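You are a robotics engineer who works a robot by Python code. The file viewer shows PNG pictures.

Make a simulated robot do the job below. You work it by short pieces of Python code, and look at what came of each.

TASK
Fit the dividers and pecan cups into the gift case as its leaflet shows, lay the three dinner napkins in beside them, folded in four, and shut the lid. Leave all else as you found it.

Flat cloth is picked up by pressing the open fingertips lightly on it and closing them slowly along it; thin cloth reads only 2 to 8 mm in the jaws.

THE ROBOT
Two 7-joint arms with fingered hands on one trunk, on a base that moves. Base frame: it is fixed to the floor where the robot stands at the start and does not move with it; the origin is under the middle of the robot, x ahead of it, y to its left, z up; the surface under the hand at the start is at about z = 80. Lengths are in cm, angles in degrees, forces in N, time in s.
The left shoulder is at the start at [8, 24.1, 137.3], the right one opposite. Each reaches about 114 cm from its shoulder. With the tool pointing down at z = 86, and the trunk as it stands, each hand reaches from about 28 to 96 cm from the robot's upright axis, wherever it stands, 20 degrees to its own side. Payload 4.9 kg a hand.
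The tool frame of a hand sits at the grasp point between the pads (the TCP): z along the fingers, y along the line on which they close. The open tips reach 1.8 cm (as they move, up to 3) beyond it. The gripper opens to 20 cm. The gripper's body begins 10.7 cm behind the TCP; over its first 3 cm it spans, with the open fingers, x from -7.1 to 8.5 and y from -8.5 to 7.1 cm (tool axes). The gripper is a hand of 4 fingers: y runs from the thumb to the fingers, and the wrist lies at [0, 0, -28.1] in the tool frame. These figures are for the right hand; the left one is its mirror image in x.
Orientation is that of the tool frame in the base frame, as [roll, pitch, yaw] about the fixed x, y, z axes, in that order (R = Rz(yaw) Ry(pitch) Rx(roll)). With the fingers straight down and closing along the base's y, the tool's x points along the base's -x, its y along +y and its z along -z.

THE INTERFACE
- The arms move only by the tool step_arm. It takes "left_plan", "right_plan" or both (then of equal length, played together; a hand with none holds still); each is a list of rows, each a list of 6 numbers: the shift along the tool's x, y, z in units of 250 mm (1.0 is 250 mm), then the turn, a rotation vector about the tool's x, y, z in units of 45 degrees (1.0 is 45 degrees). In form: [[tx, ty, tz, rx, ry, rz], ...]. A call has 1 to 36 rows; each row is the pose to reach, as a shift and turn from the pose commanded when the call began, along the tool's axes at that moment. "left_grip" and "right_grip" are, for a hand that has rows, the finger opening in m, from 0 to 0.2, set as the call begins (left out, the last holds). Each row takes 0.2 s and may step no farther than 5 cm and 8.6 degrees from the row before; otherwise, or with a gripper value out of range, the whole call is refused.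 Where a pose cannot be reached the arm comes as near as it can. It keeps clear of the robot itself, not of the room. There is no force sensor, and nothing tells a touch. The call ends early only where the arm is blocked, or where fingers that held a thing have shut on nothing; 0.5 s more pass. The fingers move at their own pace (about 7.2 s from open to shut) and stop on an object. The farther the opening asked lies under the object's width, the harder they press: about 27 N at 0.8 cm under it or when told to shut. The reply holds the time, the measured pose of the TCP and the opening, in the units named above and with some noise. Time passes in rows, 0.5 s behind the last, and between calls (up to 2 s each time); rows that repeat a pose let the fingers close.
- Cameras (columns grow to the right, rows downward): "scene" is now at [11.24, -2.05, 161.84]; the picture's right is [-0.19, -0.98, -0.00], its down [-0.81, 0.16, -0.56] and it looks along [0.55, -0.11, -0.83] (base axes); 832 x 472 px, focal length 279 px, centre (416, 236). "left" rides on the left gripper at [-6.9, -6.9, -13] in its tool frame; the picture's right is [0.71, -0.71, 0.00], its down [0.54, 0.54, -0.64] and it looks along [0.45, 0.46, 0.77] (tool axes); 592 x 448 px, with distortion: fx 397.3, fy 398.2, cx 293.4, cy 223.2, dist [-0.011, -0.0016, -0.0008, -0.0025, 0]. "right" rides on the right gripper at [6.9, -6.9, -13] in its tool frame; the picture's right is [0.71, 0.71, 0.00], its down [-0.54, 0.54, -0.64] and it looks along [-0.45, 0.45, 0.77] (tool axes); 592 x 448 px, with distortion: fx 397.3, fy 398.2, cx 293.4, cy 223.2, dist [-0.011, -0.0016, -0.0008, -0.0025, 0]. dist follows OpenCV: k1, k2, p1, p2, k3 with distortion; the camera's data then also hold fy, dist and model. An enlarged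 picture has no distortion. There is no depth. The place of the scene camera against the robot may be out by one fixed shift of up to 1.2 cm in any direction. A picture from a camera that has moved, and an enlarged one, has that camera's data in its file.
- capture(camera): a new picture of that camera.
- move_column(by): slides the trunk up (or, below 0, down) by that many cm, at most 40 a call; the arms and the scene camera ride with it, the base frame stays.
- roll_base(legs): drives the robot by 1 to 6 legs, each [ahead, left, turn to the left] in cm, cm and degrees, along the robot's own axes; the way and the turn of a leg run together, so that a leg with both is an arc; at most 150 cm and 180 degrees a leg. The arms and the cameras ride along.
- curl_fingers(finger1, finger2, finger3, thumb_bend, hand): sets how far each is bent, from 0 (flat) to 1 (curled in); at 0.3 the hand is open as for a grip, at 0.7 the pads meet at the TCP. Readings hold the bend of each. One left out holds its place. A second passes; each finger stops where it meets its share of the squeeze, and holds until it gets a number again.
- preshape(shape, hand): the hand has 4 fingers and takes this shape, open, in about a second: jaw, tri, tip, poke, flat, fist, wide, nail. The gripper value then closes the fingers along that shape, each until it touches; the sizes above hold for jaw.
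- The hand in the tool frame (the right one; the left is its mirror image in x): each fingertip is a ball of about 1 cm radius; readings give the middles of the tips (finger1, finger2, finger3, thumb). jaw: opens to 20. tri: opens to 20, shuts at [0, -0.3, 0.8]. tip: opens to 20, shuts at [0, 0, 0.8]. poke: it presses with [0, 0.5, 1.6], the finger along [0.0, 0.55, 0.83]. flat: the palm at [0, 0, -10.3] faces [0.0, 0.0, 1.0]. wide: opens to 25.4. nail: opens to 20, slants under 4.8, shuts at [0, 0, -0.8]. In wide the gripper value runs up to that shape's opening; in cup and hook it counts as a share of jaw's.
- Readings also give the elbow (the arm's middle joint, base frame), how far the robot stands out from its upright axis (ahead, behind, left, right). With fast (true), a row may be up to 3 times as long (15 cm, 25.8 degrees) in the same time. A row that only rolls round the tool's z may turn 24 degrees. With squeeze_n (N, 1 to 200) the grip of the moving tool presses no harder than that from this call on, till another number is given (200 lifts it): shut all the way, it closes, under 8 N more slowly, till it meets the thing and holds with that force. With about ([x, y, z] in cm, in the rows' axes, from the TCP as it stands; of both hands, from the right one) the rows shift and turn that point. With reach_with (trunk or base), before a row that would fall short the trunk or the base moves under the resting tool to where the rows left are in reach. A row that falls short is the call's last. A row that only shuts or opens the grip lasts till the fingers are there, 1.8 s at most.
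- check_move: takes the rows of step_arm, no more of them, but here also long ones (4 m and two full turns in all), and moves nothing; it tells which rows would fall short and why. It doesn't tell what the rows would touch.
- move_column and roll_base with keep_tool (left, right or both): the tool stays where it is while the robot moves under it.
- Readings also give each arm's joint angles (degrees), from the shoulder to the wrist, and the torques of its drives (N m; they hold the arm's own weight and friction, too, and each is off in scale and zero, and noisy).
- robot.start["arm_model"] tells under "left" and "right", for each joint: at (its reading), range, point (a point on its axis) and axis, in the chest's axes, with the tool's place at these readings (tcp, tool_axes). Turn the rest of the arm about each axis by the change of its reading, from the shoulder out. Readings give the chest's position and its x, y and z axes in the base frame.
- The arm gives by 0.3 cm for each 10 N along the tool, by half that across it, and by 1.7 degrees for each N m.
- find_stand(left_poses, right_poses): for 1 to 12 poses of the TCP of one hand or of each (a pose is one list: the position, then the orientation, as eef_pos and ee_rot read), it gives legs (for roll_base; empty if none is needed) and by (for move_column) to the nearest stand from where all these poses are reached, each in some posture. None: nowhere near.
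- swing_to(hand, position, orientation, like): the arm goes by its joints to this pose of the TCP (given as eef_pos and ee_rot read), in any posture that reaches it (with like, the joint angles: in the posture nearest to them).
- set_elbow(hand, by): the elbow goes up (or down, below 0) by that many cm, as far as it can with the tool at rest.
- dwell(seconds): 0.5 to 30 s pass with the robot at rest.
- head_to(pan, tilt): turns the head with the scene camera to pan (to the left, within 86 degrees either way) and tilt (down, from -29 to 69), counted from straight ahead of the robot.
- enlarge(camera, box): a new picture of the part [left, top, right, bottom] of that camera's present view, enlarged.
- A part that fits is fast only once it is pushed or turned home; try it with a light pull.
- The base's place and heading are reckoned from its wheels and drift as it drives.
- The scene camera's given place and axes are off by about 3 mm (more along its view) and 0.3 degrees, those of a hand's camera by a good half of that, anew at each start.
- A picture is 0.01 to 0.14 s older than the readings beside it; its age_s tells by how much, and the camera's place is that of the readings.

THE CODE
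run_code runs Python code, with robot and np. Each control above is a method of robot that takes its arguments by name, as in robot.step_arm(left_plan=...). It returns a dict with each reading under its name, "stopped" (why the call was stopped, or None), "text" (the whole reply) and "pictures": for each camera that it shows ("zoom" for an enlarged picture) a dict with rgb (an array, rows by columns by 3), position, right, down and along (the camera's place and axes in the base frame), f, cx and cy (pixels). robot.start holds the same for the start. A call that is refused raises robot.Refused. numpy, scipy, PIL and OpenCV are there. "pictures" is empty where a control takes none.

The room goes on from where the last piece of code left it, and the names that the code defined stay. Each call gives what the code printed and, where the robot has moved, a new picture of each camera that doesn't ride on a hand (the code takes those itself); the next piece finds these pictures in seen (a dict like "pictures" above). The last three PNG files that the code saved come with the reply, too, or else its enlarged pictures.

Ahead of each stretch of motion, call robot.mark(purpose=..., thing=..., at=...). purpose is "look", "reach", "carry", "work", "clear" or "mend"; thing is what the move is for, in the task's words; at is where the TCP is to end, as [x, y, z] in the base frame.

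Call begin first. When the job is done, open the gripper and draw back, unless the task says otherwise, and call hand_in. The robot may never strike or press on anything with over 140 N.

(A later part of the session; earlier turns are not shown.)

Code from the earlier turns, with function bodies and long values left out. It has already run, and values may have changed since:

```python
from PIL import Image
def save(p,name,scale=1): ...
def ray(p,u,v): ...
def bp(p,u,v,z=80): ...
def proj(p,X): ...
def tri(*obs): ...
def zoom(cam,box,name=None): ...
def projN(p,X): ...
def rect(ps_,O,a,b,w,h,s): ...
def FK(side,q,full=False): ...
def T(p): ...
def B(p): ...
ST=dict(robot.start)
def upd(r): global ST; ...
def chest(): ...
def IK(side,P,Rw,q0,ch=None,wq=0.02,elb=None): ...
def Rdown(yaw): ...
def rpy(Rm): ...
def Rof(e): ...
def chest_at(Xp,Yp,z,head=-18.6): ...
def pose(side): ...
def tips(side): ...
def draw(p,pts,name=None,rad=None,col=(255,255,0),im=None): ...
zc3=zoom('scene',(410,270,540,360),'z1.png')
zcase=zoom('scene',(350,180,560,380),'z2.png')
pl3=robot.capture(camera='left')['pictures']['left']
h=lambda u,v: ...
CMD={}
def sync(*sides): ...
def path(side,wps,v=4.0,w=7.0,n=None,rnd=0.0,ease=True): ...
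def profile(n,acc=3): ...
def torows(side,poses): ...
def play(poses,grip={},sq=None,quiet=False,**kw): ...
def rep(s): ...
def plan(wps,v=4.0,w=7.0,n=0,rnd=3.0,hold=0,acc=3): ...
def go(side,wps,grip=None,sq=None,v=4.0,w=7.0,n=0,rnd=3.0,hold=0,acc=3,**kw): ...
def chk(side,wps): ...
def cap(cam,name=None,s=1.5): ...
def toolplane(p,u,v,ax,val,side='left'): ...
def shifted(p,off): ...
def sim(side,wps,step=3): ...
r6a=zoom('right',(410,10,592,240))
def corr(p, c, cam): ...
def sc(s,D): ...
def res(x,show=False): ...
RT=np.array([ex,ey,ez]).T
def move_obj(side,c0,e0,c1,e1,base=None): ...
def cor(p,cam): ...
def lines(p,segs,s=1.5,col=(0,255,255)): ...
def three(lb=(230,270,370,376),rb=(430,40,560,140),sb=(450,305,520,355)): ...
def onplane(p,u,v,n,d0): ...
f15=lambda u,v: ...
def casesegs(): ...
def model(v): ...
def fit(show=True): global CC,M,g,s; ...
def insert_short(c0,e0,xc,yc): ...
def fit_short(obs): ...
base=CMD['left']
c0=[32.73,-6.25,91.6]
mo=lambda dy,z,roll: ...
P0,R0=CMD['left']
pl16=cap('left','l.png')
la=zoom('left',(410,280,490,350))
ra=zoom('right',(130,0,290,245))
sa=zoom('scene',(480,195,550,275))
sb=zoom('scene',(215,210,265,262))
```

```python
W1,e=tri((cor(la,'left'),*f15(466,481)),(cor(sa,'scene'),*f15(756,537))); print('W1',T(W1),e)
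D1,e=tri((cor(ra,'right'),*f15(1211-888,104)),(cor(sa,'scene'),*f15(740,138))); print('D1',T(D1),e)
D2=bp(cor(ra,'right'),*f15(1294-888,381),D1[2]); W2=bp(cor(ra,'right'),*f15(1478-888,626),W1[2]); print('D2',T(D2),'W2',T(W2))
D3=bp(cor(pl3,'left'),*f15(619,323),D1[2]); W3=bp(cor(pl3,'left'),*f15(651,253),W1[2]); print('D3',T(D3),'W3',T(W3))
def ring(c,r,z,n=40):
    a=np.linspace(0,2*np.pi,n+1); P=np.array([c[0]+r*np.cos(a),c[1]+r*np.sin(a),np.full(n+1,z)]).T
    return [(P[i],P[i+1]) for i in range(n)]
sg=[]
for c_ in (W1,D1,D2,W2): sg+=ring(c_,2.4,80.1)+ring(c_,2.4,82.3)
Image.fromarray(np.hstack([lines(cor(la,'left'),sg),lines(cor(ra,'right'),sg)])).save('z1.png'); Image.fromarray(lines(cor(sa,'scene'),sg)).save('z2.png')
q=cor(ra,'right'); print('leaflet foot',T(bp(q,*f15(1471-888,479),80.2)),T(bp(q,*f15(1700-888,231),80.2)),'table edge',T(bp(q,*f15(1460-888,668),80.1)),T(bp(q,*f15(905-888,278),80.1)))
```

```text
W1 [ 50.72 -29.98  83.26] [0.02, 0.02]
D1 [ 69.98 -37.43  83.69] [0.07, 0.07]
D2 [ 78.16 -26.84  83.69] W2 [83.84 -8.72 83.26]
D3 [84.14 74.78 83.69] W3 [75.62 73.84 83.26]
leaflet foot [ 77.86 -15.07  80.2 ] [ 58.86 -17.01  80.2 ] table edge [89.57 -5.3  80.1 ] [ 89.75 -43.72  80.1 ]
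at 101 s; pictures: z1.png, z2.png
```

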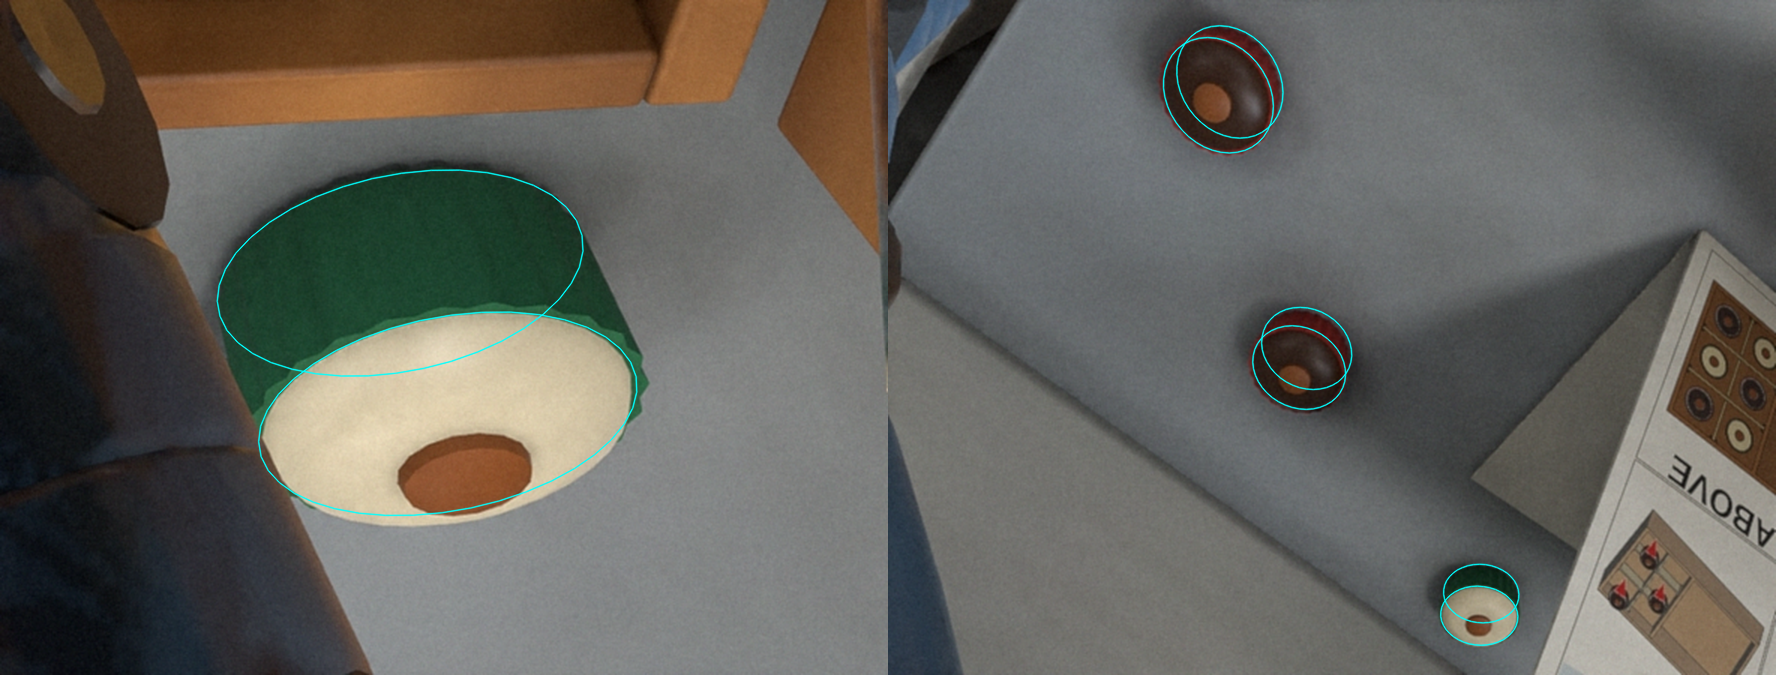

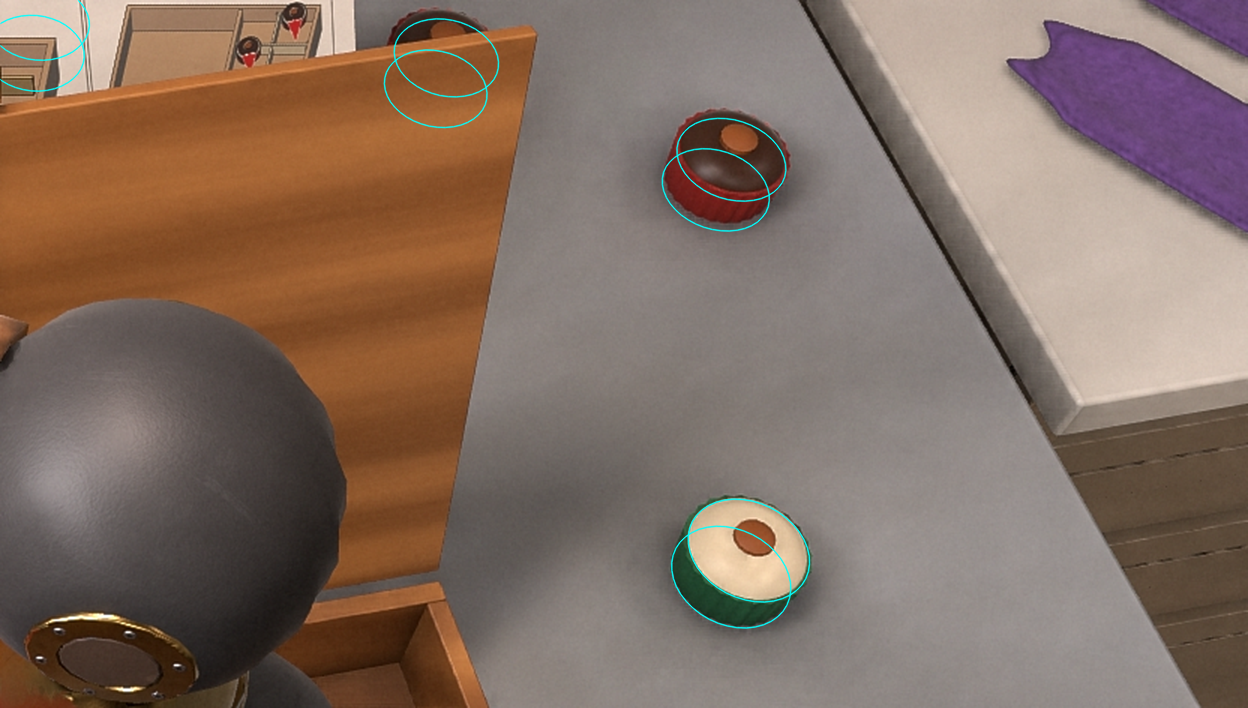

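```python
sw=zoom('scene',(60,90,260,300)); save(sw,'z1.png',1.5)
save(pl3,'z2.png',2)
sw2=zoom('scene',(500,160,580,220)); save(sw2,'z3.png',1.5)
X,e=tri((cor(zcase,'scene'),515,99),(cor(r6a,'right'),*h(600,852))); print('lid top right inner',T(X),e)
X,e=tri((cor(zc3,'scene'),486,18),(cor(r6a,'right'),*h(552,230))); print('lid bottom right inner',T(X),e)
```

```text
lid top right inner [ 54.8  -14.37 111.79] [0.02, 0.02]
lid bottom right inner [ 48.65 -14.53  89.22] [0.04, 0.04]
at 101 s; pictures: z1.png, z2.png, z3.png
```

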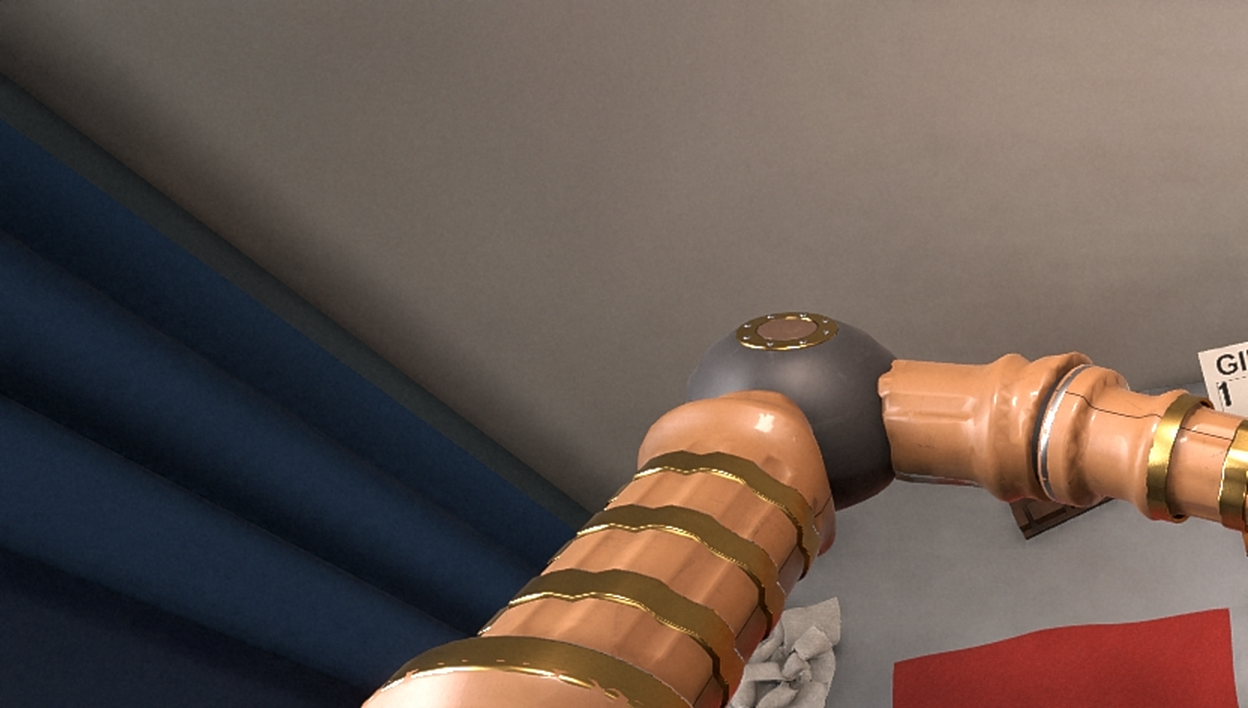

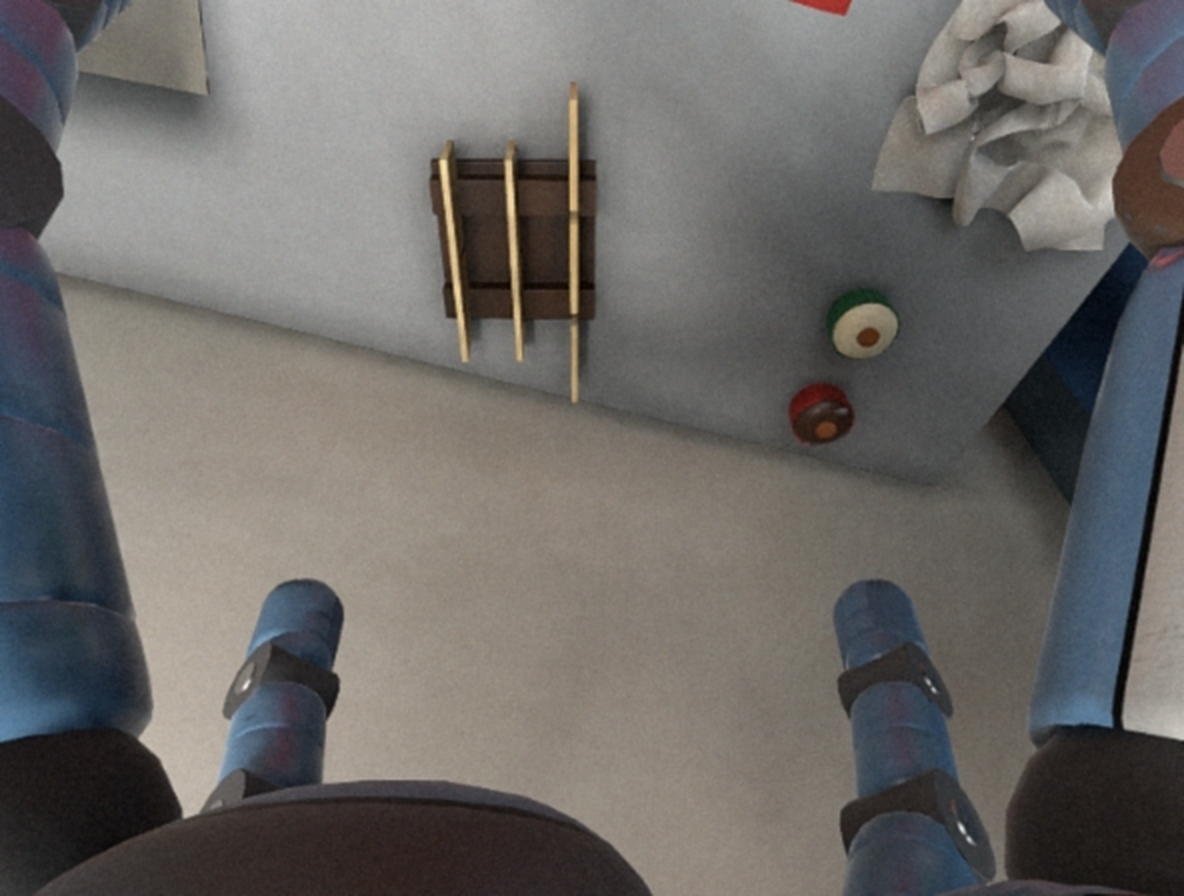

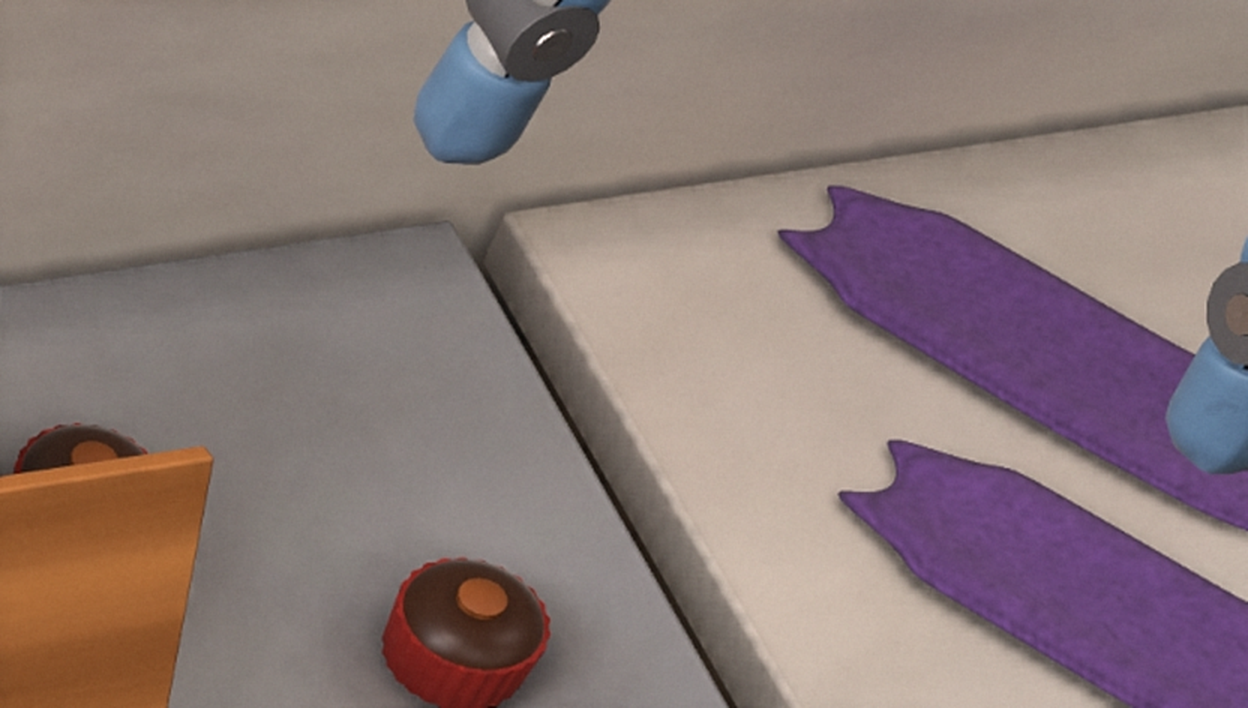

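```python
def vline(p,pts):
    out=[]
    for u,v in pts:
        o,d=ray(p,u,v); d=T(d)[:2]; out.append(d/np.linalg.norm(d))
    return T(o)[:2],np.mean(out,0),out
a=vline(cor(sw,'scene'),[f15(0,73),f15(590,512),f15(300,297)]); b=vline(cor(pl3,'left'),[h(1004,406),h(1070,505)])
print(a,b)
t=np.linalg.solve(np.array([a[1],-b[1]]).T,b[0]-a[0]); print('corner',a[0]+t[0]*a[1])
a2=vline(cor(sw,'scene'),[f15(0,118),f15(570,537)]); b2=vline(cor(pl3,'left'),[h(1047,352),h(1087,407)])
t=np.linalg.solve(np.array([a2[1],-b2[1]]).T,b2[0]-a2[0]); print('curtain edge',a2[0]+t[0]*a2[1])
print('table back edge',T(bp(cor(pl3,'left'),*h(60,273),80.1)),T(bp(cor(pl3,'left'),*h(940,483),80.1)),'leaflet foot L',T(bp(cor(pl3,'left'),*h(208,94),80.2)))
```

```text
(array([ 8.86, 18.65]), array([0.67, 0.74]), [array([0.67, 0.74]), array([0.68, 0.74]), array([0.67, 0.74])]) (array([51.84, 45.06]), array([0.53, 0.85]), [array([0.53, 0.85]), array([0.53, 0.85])])
corner [ 91.14 108.59]
curtain edge [78.34 98.35]
table back edge [89.79 16.13 80.1 ] [88.85 89.8  80.1 ] leaflet foot L [73.46 26.57 80.2 ]
at 101 s; pictures: none, as the robot has not moved
```

```python
for nm,(u,v),ax,val in [('mid hub',(115,162),1,-1.3),('dist hub',(260,130),1,-1.2),('far mid hub',(203,567),0,-1.3),('far dist hub',(272,424),0,-1.2)]:
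    print(nm,toolplane(cor(pl16,'left'),u/1.5,v/1.5,ax,val))
print(ST['left_fingertips'])
def finger(r):
    k=(r-2.45)/1.85
    return np.array([[r,0.8],[4.05+k*1.45,-1.55-k*0.15],[5.85+k*1.0,-5.1-k*0.35],[5.5,-11.5]])
def handpts(r):
    F=finger(r); pts=[]; rad=[]
    for a in (0,90,180,270):
        d=np.array([np.cos(np.radians(a)),np.sin(np.radians(a)),0])
        for i in range(3):
            for t in np.linspace(0,1,9):
                p=F[i]*(1-t)+F[i+1]*t; pts.append(d*p[0]+[0,0,p[1]]); rad.append(1.0+0.1*(i+t))
    for a in np.arange(0,360,15): pts.append([4.3*np.cos(np.radians(a)),4.3*np.sin(np.radians(a)),-13.5]); rad.append(3.5)
    return np.array(pts),np.array(rad)
cx,cy=36.48,-6.23
def boxes():
    L_,W_=11.15,7.53
    return np.array([[cx+L_,cx+L_+.7,-15,24,80,88.7],[cx-L_-.7,cx-L_,-15,24,80,88.7],[20,50,cy-W_-.7,cy-W_,80,88.7],[25,48,cy+W_,cy+W_+.75,80,88.15],
      [25,48,cy-.2,cy+.2,80,87.35],[cx+3.72-.2,cx+3.72+.2,cy-W_,cy+W_,80,87.35],[cx-3.72-.2,cx-3.72+.2,cy-W_,cy+W_,80,87.35]])
def clear(PT,RTool,r):
    pts,rad=handpts(r); X=PT+pts@RTool.T; Bx=boxes()
    d=np.maximum(np.maximum(Bx[None,:,0::2]-X[:,None],X[:,None]-Bx[None,:,1::2]),0); d=np.linalg.norm(d,axis=2).min(1)-rad
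    nl=np.array([-0.965,0,0.263]); dl=(X-np.array([48.65,0,89.22]))@nl-rad; dl[X[:,2]<89]=9
    return min(d.min(),dl.min()-0.8)
def best(cell,tmax=8):
    out=[]
    for tx in np.linspace(-tmax,tmax,5):
      for ty in np.linspace(-tmax,tmax,5):
        Rm=Rof([tx,ty,0])@Rdown(45)
        for dx in np.linspace(-.6,.6,7):
          for dy in np.linspace(-.6,.6,7):
            lo,hi=86,92
            for _ in range(7):
                m=(lo+hi)/2; PT=np.array([cell[0]+dx,cell[1]+dy,m])-Rm@[0,0,0.8]
                if clear(PT,Rm,3.65)>0: hi=m
                else: lo=m
            out.append((hi,tx,ty,dx,dy))
    out.sort(); return np.array(out)
cells=dict(BR=(cx+7.535,cy-3.865),ML=(cx,cy+3.865),FR=(cx-7.535,cy-3.865),BL=(cx+7.535,cy+3.865),MR=(cx,cy-3.865),FL=(cx-7.535,cy+3.865))
for k,c_ in cells.items():
    o=best(c_); print(k,c_,'\n',o[:3], o[(o[:,1]==0)&(o[:,2]==0)][0])
```

```text
mid hub [-7.68 -1.3  -5.07]
dist hub [-6.3 -1.2 -1.2]
far mid hub [-1.3   7.01 -5.33]
far dist hub [-1.2   5.65 -1.44]
[[-4.28, -0.04, 0.83], [0.02, 4.19, 0.88], [4.33, 0.07, 0.82], [0.01, -4.19, 0.8]]
BR (44.015, -10.095) 
 [[88.34  0.   -4.   -0.4   0.4 ]
 [88.34  0.   -4.   -0.2   0.4 ]
 [88.39 -4.   -8.   -0.2   0.2 ]] [88.39  0.    0.   -0.6   0.2 ]
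ML (36.48, -2.365) 
 [[87.83  0.    0.    0.   -0.2 ]
 [87.88  4.    0.    0.    0.  ]
 [87.92 -4.    0.    0.   -0.4 ]] [87.83  0.    0.    0.   -0.2 ]
FR (28.944999999999997, -10.095) 
 [[88.16  0.    0.    0.4   0.4 ]
 [88.25 -4.    4.    0.2   0.2 ]
 [88.25  0.    0.    0.4   0.2 ]] [88.16  0.    0.    0.4   0.4 ]
BL (44.015, -2.365) 
 [[88.25  0.   -8.   -0.2  -0.2 ]
 [88.3   0.   -8.    0.   -0.2 ]
 [88.34  0.   -4.   -0.4  -0.4 ]] [88.39  0.    0.   -0.6  -0.6 ]
MR (36.48, -10.095) 
 [[88.02 -4.    0.    0.    0.2 ]
 [88.06 -8.    0.    0.    0.  ]
 [88.06  4.    0.    0.    0.6 ]] [88.11  0.    0.   -0.2   0.4 ]
FL (28.944999999999997, -2.365) 
 [[88.11  0.   -4.    0.6  -0.2 ]
 [88.11  0.    4.    0.2  -0.2 ]
 [88.16  0.    0.    0.4  -0.4 ]] [88.16  0.    0.    0.4  -0.4 ]
at 101 s; pictures: none, as the robot has not moved
```

```python
def tilt(tx,ty,Rm): return RT@Rof([tx,ty,0])@RT.T@Rm
Rr=Rdown(26.4); Rl=Rdown(-153.6)
D1=B([70.15,-37.5,83.26])
robot.mark(purpose='reach',thing='dark pecan cup',at=list(B([70.15,-37.5,83.4])))
pp=plan({'right':[(B([64,-36,106]),Rr),(B([70.15,-37.5,96]),Rr),(B([70.15,-37.5,90]),Rr)],
         'left':[(B([36,36,100]),Rdown(150)),(B([66,66,99]),Rl)]},n=26)
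r=play(pp,{'right':7.0,'left':7.0})
pr17=cap('right','r.png'); s17=zoom('scene',(430,255,540,355),'z1.png')
```

```text
right T [ 70.18 -37.38  90.08] err [0.03 0.12 0.08] rot [-0.07 -0.21 -0.  ] w 7.02 elb [ 29.61 -38.15 129.9 ] q [61.1, 70.4, -97.1, 64.1, 74.8, -75.0, -128.0] t 107.3
left T [66.08 66.06 98.91] err [ 0.08  0.06 -0.09] rot [ 0.21  0.21 -0.3 ] w 7.02 elb [ 28.23  81.67 136.1 ] q [62.3, 79.1, -101.3, 89.3, 78.7, -78.8, -16.8] t 107.3
at 107 s; pictures: scene, r.png, z1.png
```

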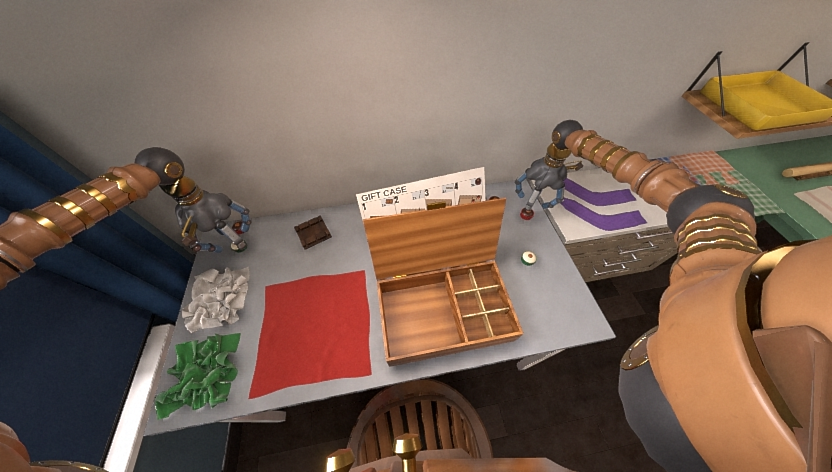

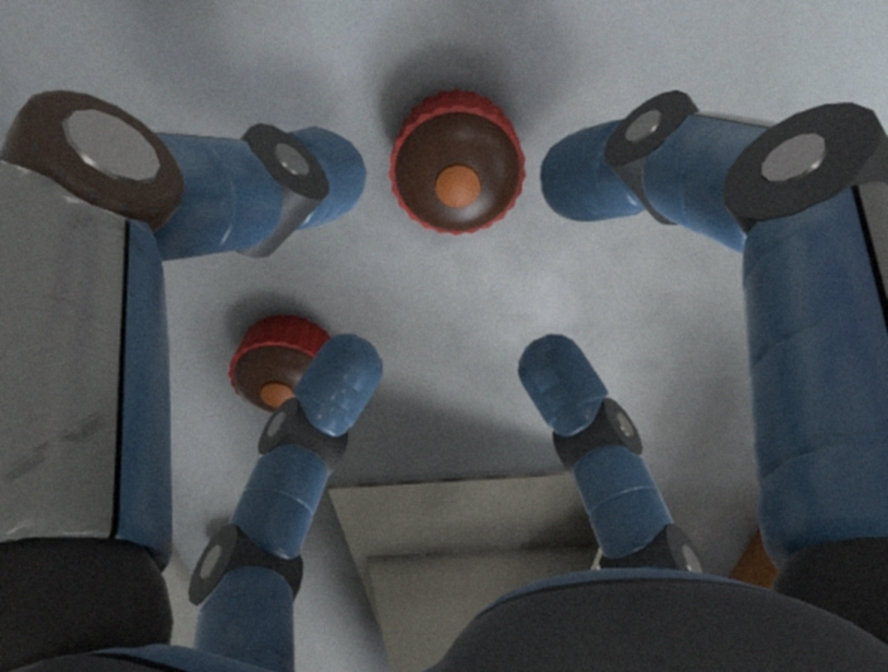

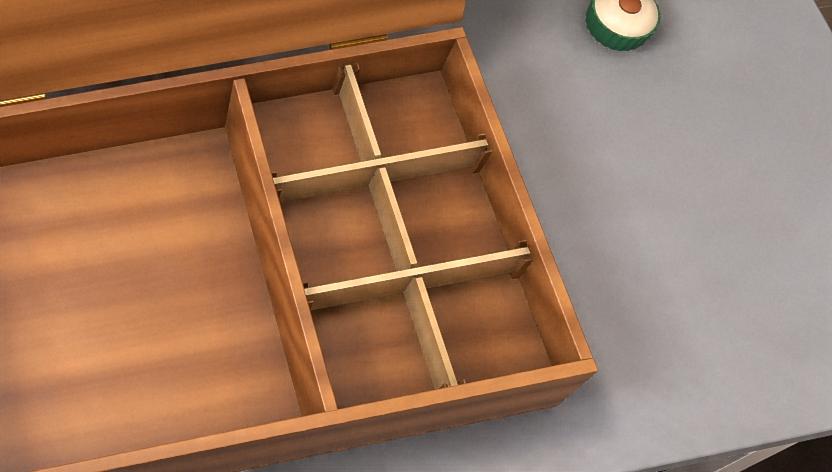

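```python
q=cor(pr17,'right')
X=bp(q,*f15(458,187),83.26); print(T(X)); print('D2',T(bp(q,*f15(276,395),83.26)))
im=draw(q,tips('right'),rad=1); Image.fromarray(im).resize((888,672)).save('z1.png')
Pg=np.array([X[0],X[1],83.3])+B([-0.03,-0.1,0])
go('right',[(Pg+[0,0,3],Rr),(Pg,Rr)],v=2.0,rnd=0.5,acc=2)
go('right',[(CMD['right'][0],None)],grip=0,sq=8,n=3)
print(ST['right_fingertips']); pr18=cap('right','r.png')
```

```text
[ 69.86 -37.37  83.26]
D2 [ 78.28 -26.71  83.26]
right T [ 69.8  -37.28  83.38] err [-0.03  0.19  0.08] rot [-0.   -0.14 -0.  ] w 7.02 elb [ 30.52 -35.84 126.8 ] q [58.3, 66.2, -98.8, 56.8, 73.8, -69.8, -131.2] t 109.0
right T [ 69.85 -37.34  83.39] err [0.02 0.13 0.09] rot [-0.07 -0.21 -0.  ] w 4.59 elb [ 30.62 -35.8  126.8 ] q [58.3, 66.2, -98.8, 56.7, 73.8, -69.8, -131.2] t 110.9
[[3.21, 0.01, 0.79], [0.06, 3.15, 0.9], [-3.21, -0.04, 0.81], [0.05, -3.23, 0.77]]
at 111 s; pictures: scene, z1.png, r.png
```

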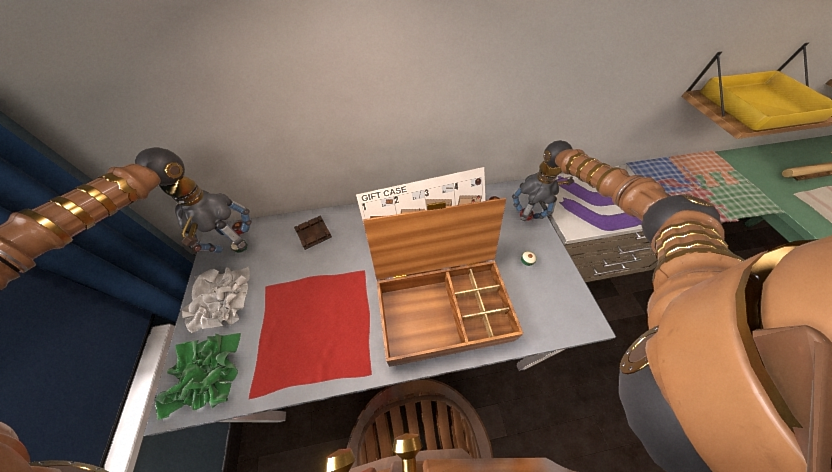

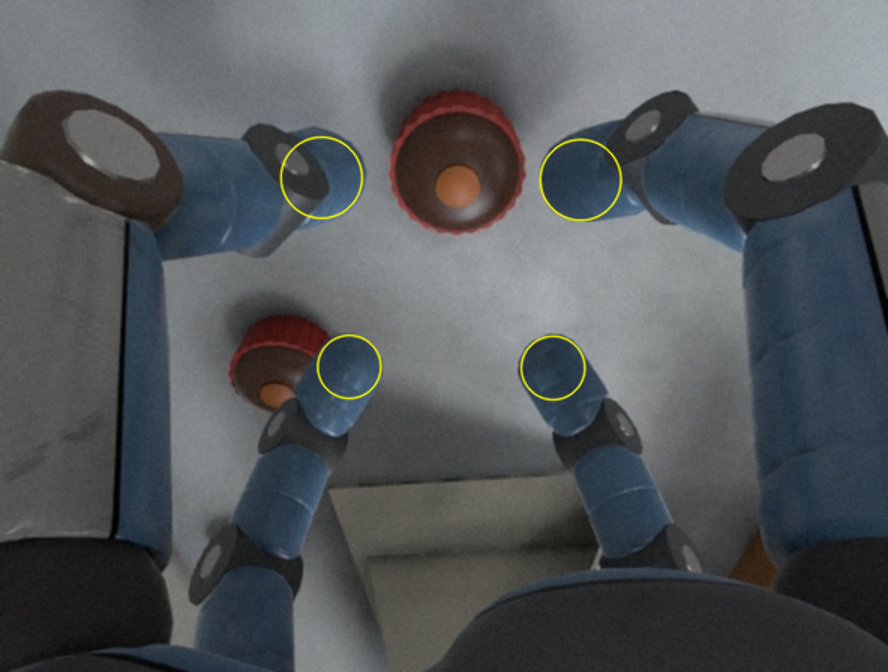

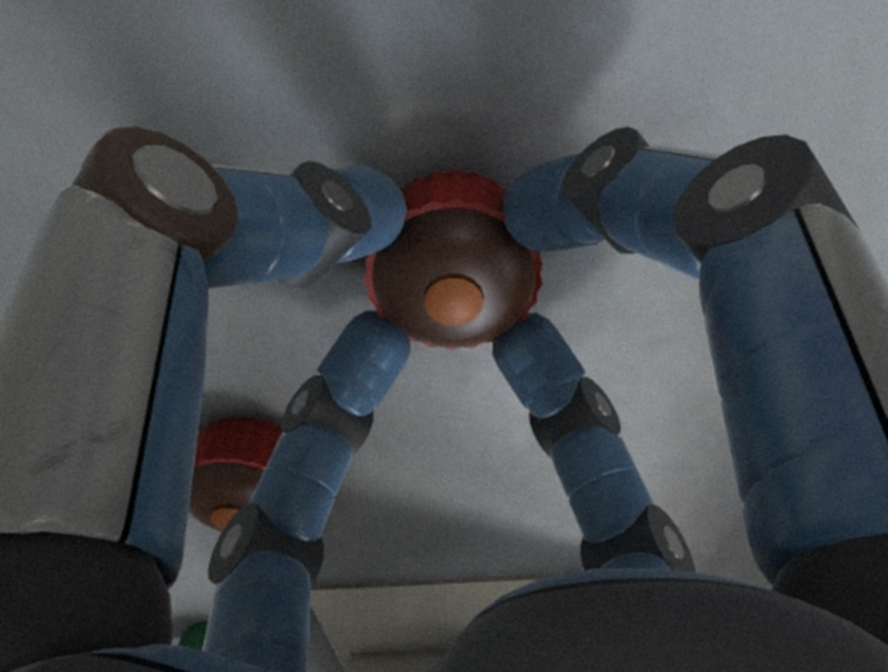

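```python
def depth(cell,tx,ty,dx,dy,r):
    Rm=Rof([tx,ty,0])@Rdown(45); lo,hi=86,92
    for _ in range(8):
        m=(lo+hi)/2; PT=np.array([cell[0]+dx,cell[1]+dy,m])-Rm@[0,0,0.8]
        if clear(PT,Rm,r)>0: hi=m
        else: lo=m
    return hi
PL=dict(BR=(-2,-5,-0.25,0.25),ML=(2,0,0,-0.15),FR=(-2,2,0.3,0.3),BL=(1,-6,-0.2,-0.2),MR=(-3,0,0,0.25),FL=(1,2,0.3,-0.2))
for k,v in PL.items(): print(k,depth(cells[k],*v,3.2),depth(cells[k],*v,3.5))
def placepose(k,R0,ztip):
    tx,ty,dx,dy=PL[k]; Rm=tilt(tx,ty,R0)
    return B([cells[k][0]+dx,cells[k][1]+dy,ztip])-Rm@[0,0,0.8],Rm
Pp,Rp=placepose('BR',Rr,91.5)
robot.mark(purpose='carry',thing='dark pecan cup',at=list(placepose('BR',Rr,88)[0]))
P0,R0=CMD['right']
go('right',[(P0+[0,0,7],Rr),(B([52,-33,95]),Rr),(B([41.5,-24,96]),Rp),(Pp+[0,0,3],Rp),(Pp,Rp)],v=3.2,rnd=1.5,acc=4)
pr19=cap('right'); Image.fromarray(lines(cor(pr19,'right'),casesegs())).save('r.png'); s19=zoom('scene',(440,250,540,340),'z1.png')
```

```text
BR 87.6875 88.0859375
ML 87.1484375 87.59375
FR 87.6640625 88.0625
BL 87.640625 87.9921875
MR 87.4296875 87.828125
FL 87.6171875 88.0390625
right T [43.67 -9.66 92.29] err [-0.02  0.16 -0.01] rot [ 0.02 -0.09 -0.01] w 4.59 elb [ 15.3  -41.38 123.1 ] q [81.3, 62.5, -116.7, 130.5, 46.9, -88.5, -78.2] t 116.4
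at 116 s; pictures: scene, r.png, z1.png
```

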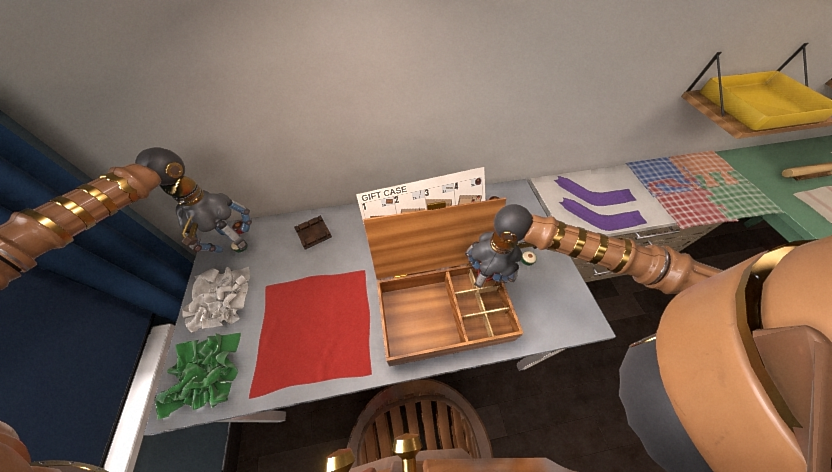

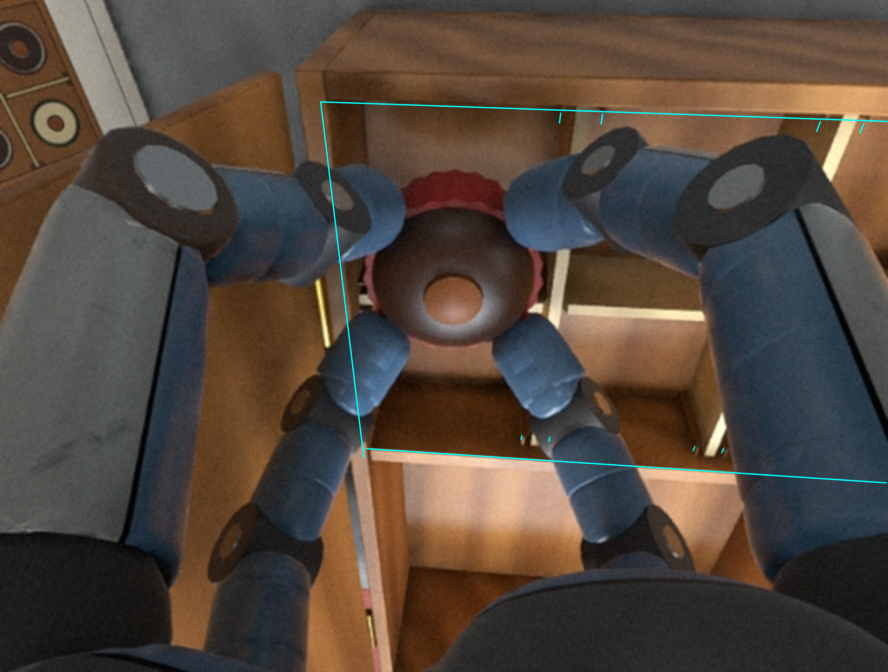

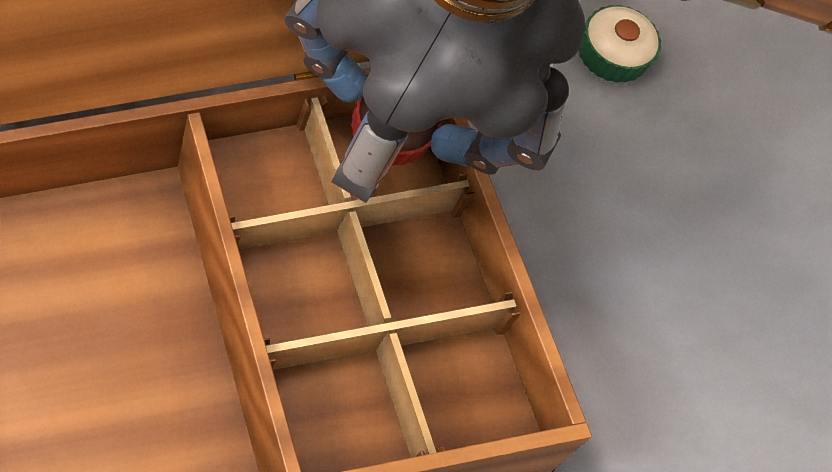

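```python
def lower_release(side,k,R0,ztip,comp=(0,0,0)):
    Pp,Rp=placepose(k,R0,ztip); Pp=Pp+B(comp)
    go(side,[(Pp+[0,0,1.5],Rp),(Pp,Rp)],v=1.0,rnd=0.3,acc=2)
    robot.mark(purpose='clear',thing='pecan cup',at=list(Pp+[0,0,7]))
    go(side,[(Pp+[0,0,0.2],Rp)],grip=5.3,n=1,acc=1)
    return Pp,Rp
Pp,Rp=lower_release('right','BR',Rr,87.75,(0.02,-0.15,0))
pr19=cap('right','r.png')
```

```text
right T [43.65 -9.75 88.95] err [-0.07  0.22  0.4 ] rot [-0.34  0.26 -0.01] w 4.59 elb [ 15.23 -40.88 122.2 ] q [81.2, 61.3, -119.9, 127.0, 44.3, -85.6, -78.9] t 117.8
right T [43.7  -9.74 88.95] err [-0.02  0.23  0.2 ] rot [-0.12  0.19 -0.  ] w 4.98 elb [ 15.23 -40.88 122.2 ] q [81.2, 61.4, -119.8, 127.1, 44.3, -85.6, -78.9] t 118.7
at 119 s; pictures: scene, r.png
```

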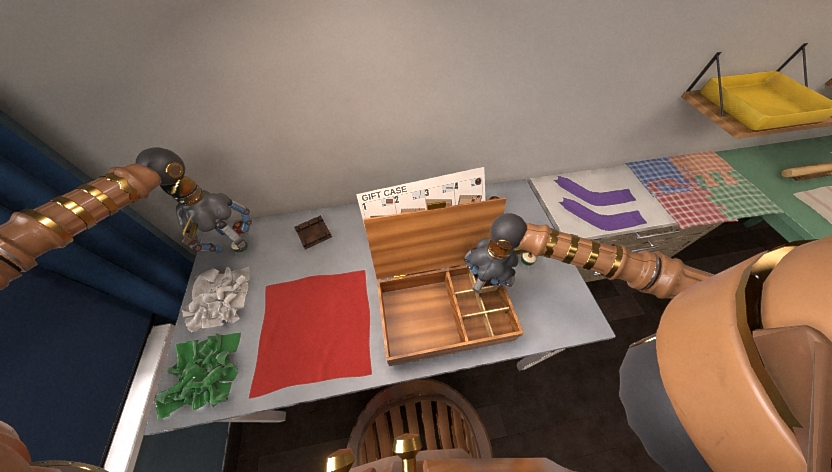

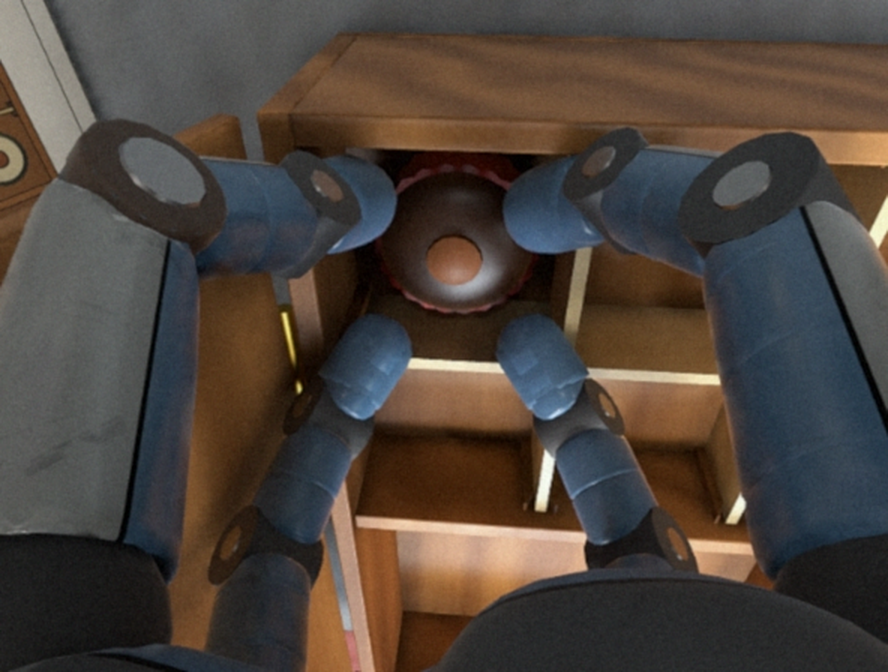

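```python
robot.mark(purpose='reach',thing='dark pecan cup',at=list(B([78.28,-26.7,83.4])))
go('right',[(Pp+[0,0,2.5],Rp)],v=1.5,acc=1,quiet=True)
go('right',[(Pp+B([-1,-2,7]),Rp),(B([42,-27,97]),Rr),(B([72,-29,96]),Rr),(B([78.28,-26.85,93]),Rr),(B([78.28,-26.85,89]),Rr)],grip=7,v=4,rnd=1.5)
pr17=cap('right','r.png'); s17=zoom('scene',(430,255,540,355),'z1.png')
```

```text
right T [ 78.37 -26.7   89.  ] err [ 0.09  0.15 -0.  ] rot [ 0.   -0.14  0.2 ] w 6.9 elb [ 38.   -29.84 129.2 ] q [45.0, 68.8, -92.7, 52.0, 74.5, -74.6, -124.9] t 123.9
at 124 s; pictures: scene, r.png, z1.png
```

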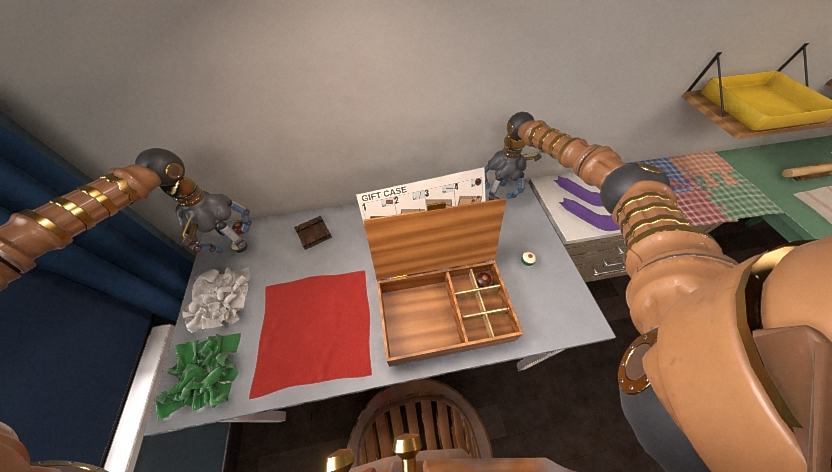

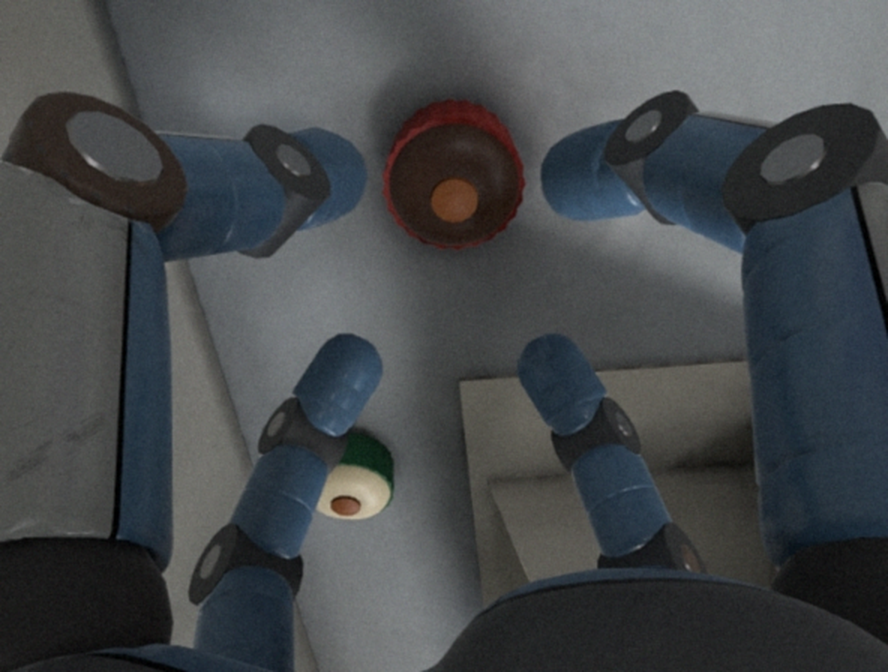

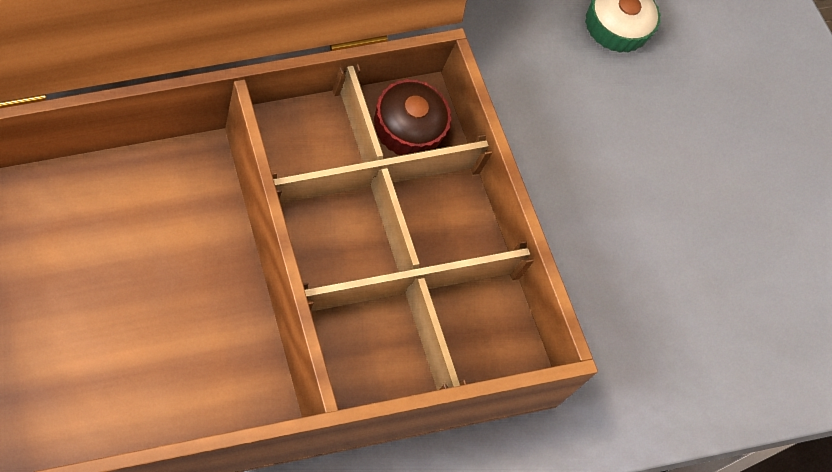

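```python
X=bp(cor(pr17,'right'),*f15(454,201),83.26); print(T(X))
def grip_cup(side,X,Rm,comp,z=83.42):
    Pg=np.array([X[0],X[1],z-0.8])-Rm@[0,0,0.8]+B(comp)
    go(side,[(Pg+[0,0,2.5],Rm),(Pg,Rm)],v=2.0,rnd=0.5,acc=2)
    go(side,[(Pg,None)],grip=0,sq=8,n=3); print(ST[side+'_fingertips'])
    assert 4.0<ST[side+'_gripper_width']<5.4
grip_cup('right',X,Rr,(-0.05,-0.14,0))
Pp,Rp=placepose('FR',Rr,91.0)
robot.mark(purpose='carry',thing='dark pecan cup',at=list(placepose('FR',Rr,88)[0]))
P0,R0=CMD['right']
go('right',[(P0+B([0,-1,7]),Rr),(B([50,-30,95]),Rr),(B([34,-22,96]),Rp),(Pp+[0,0,3],Rp),(Pp,Rp)],v=3.4,rnd=1.5,acc=4)
pr19=cap('right'); Image.fromarray(lines(cor(pr19,'right'),casesegs())).save('r.png')
```

```text
[ 78.2  -26.68  83.26]
right T [ 78.23 -26.61  83.49] err [0.08 0.22 0.07] rot [-0.14 -0.28  0.2 ] w 6.9 elb [ 38.78 -27.15 126.9 ] q [41.5, 65.8, -93.8, 44.1, 74.9, -69.8, -128.4] t 126.0
right T [ 78.19 -26.64  83.56] err [0.04 0.18 0.14] rot [-0.14 -0.28  0.1 ] w 4.32 elb [ 38.78 -27.15 126.9 ] q [41.6, 65.8, -93.8, 44.2, 74.9, -69.8, -128.3] t 128.0
[[3.3, 0.0, 0.74], [-0.02, 3.12, 0.94], [-3.01, 0.04, 0.73], [-0.02, -3.26, 0.86]]
STOPPED stopped in row 6 (right hand): the held thing left the tool; the commanded pose is now the measured one
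right T [ 74.89 -28.03  91.13] err [0. 0. 0.] rot [0. 0. 0.] w 1.89 elb [ 34.5  -34.18 130.  ] q [52.6, 70.2, -95.3, 63.9, 73.6, -76.2, -120.2] t 129.4
at 129 s; pictures: scene, r.png
```

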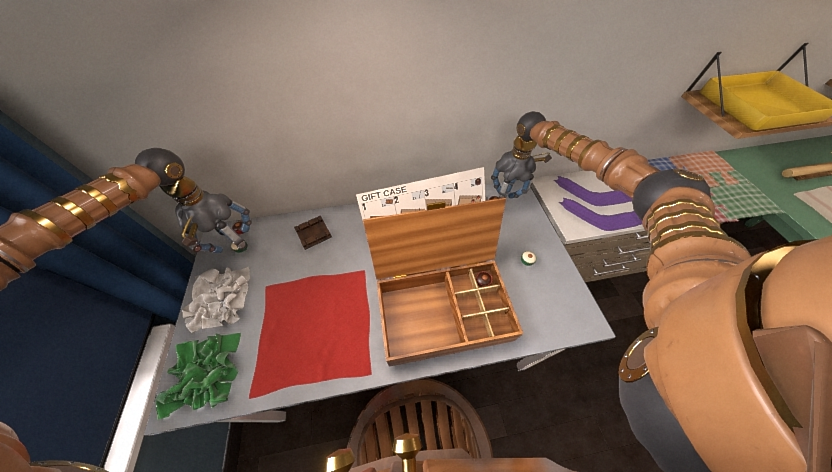

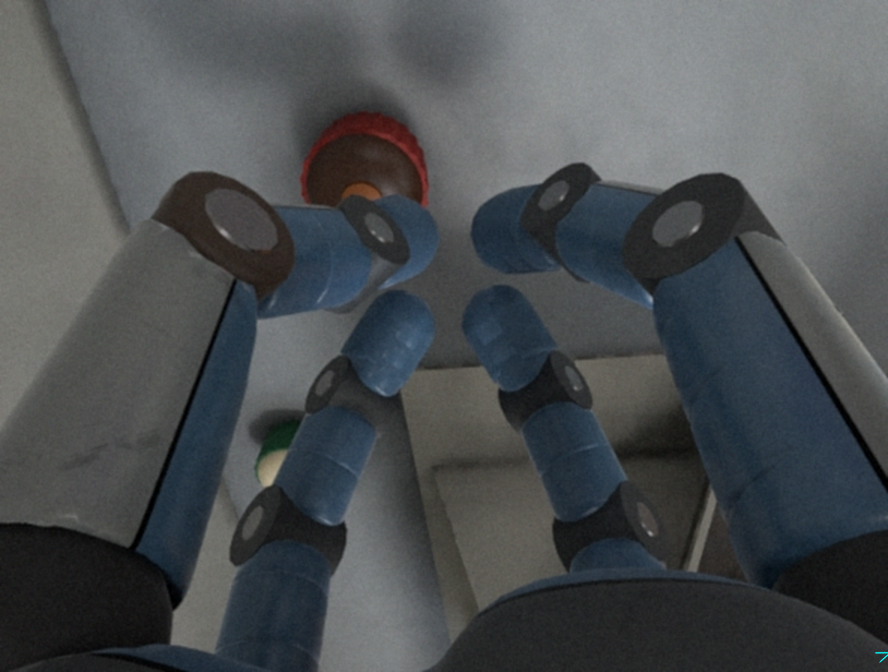

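```python
X=bp(cor(pr19,'right'),*f15(360,200),83.26); print(T(X))
robot.mark(purpose='mend',thing='dark pecan cup',at=[X[0],X[1],83.15])
go('right',[(np.array([X[0],X[1],87.5])+B([-0.05,-0.15,0]),Rr)],grip=7,n=7)
pr17=cap('right','r.png')
```

```text
[ 78.35 -26.96  83.26]
right T [ 78.38 -27.03  87.43] err [ 0.08  0.08 -0.07] rot [ 0.07 -0.07  0.1 ] w 6.93 elb [ 38.28 -29.11 128.5 ] q [44.0, 68.0, -92.8, 49.2, 74.7, -73.4, -126.5] t 131.2
at 131 s; pictures: scene, r.png
```

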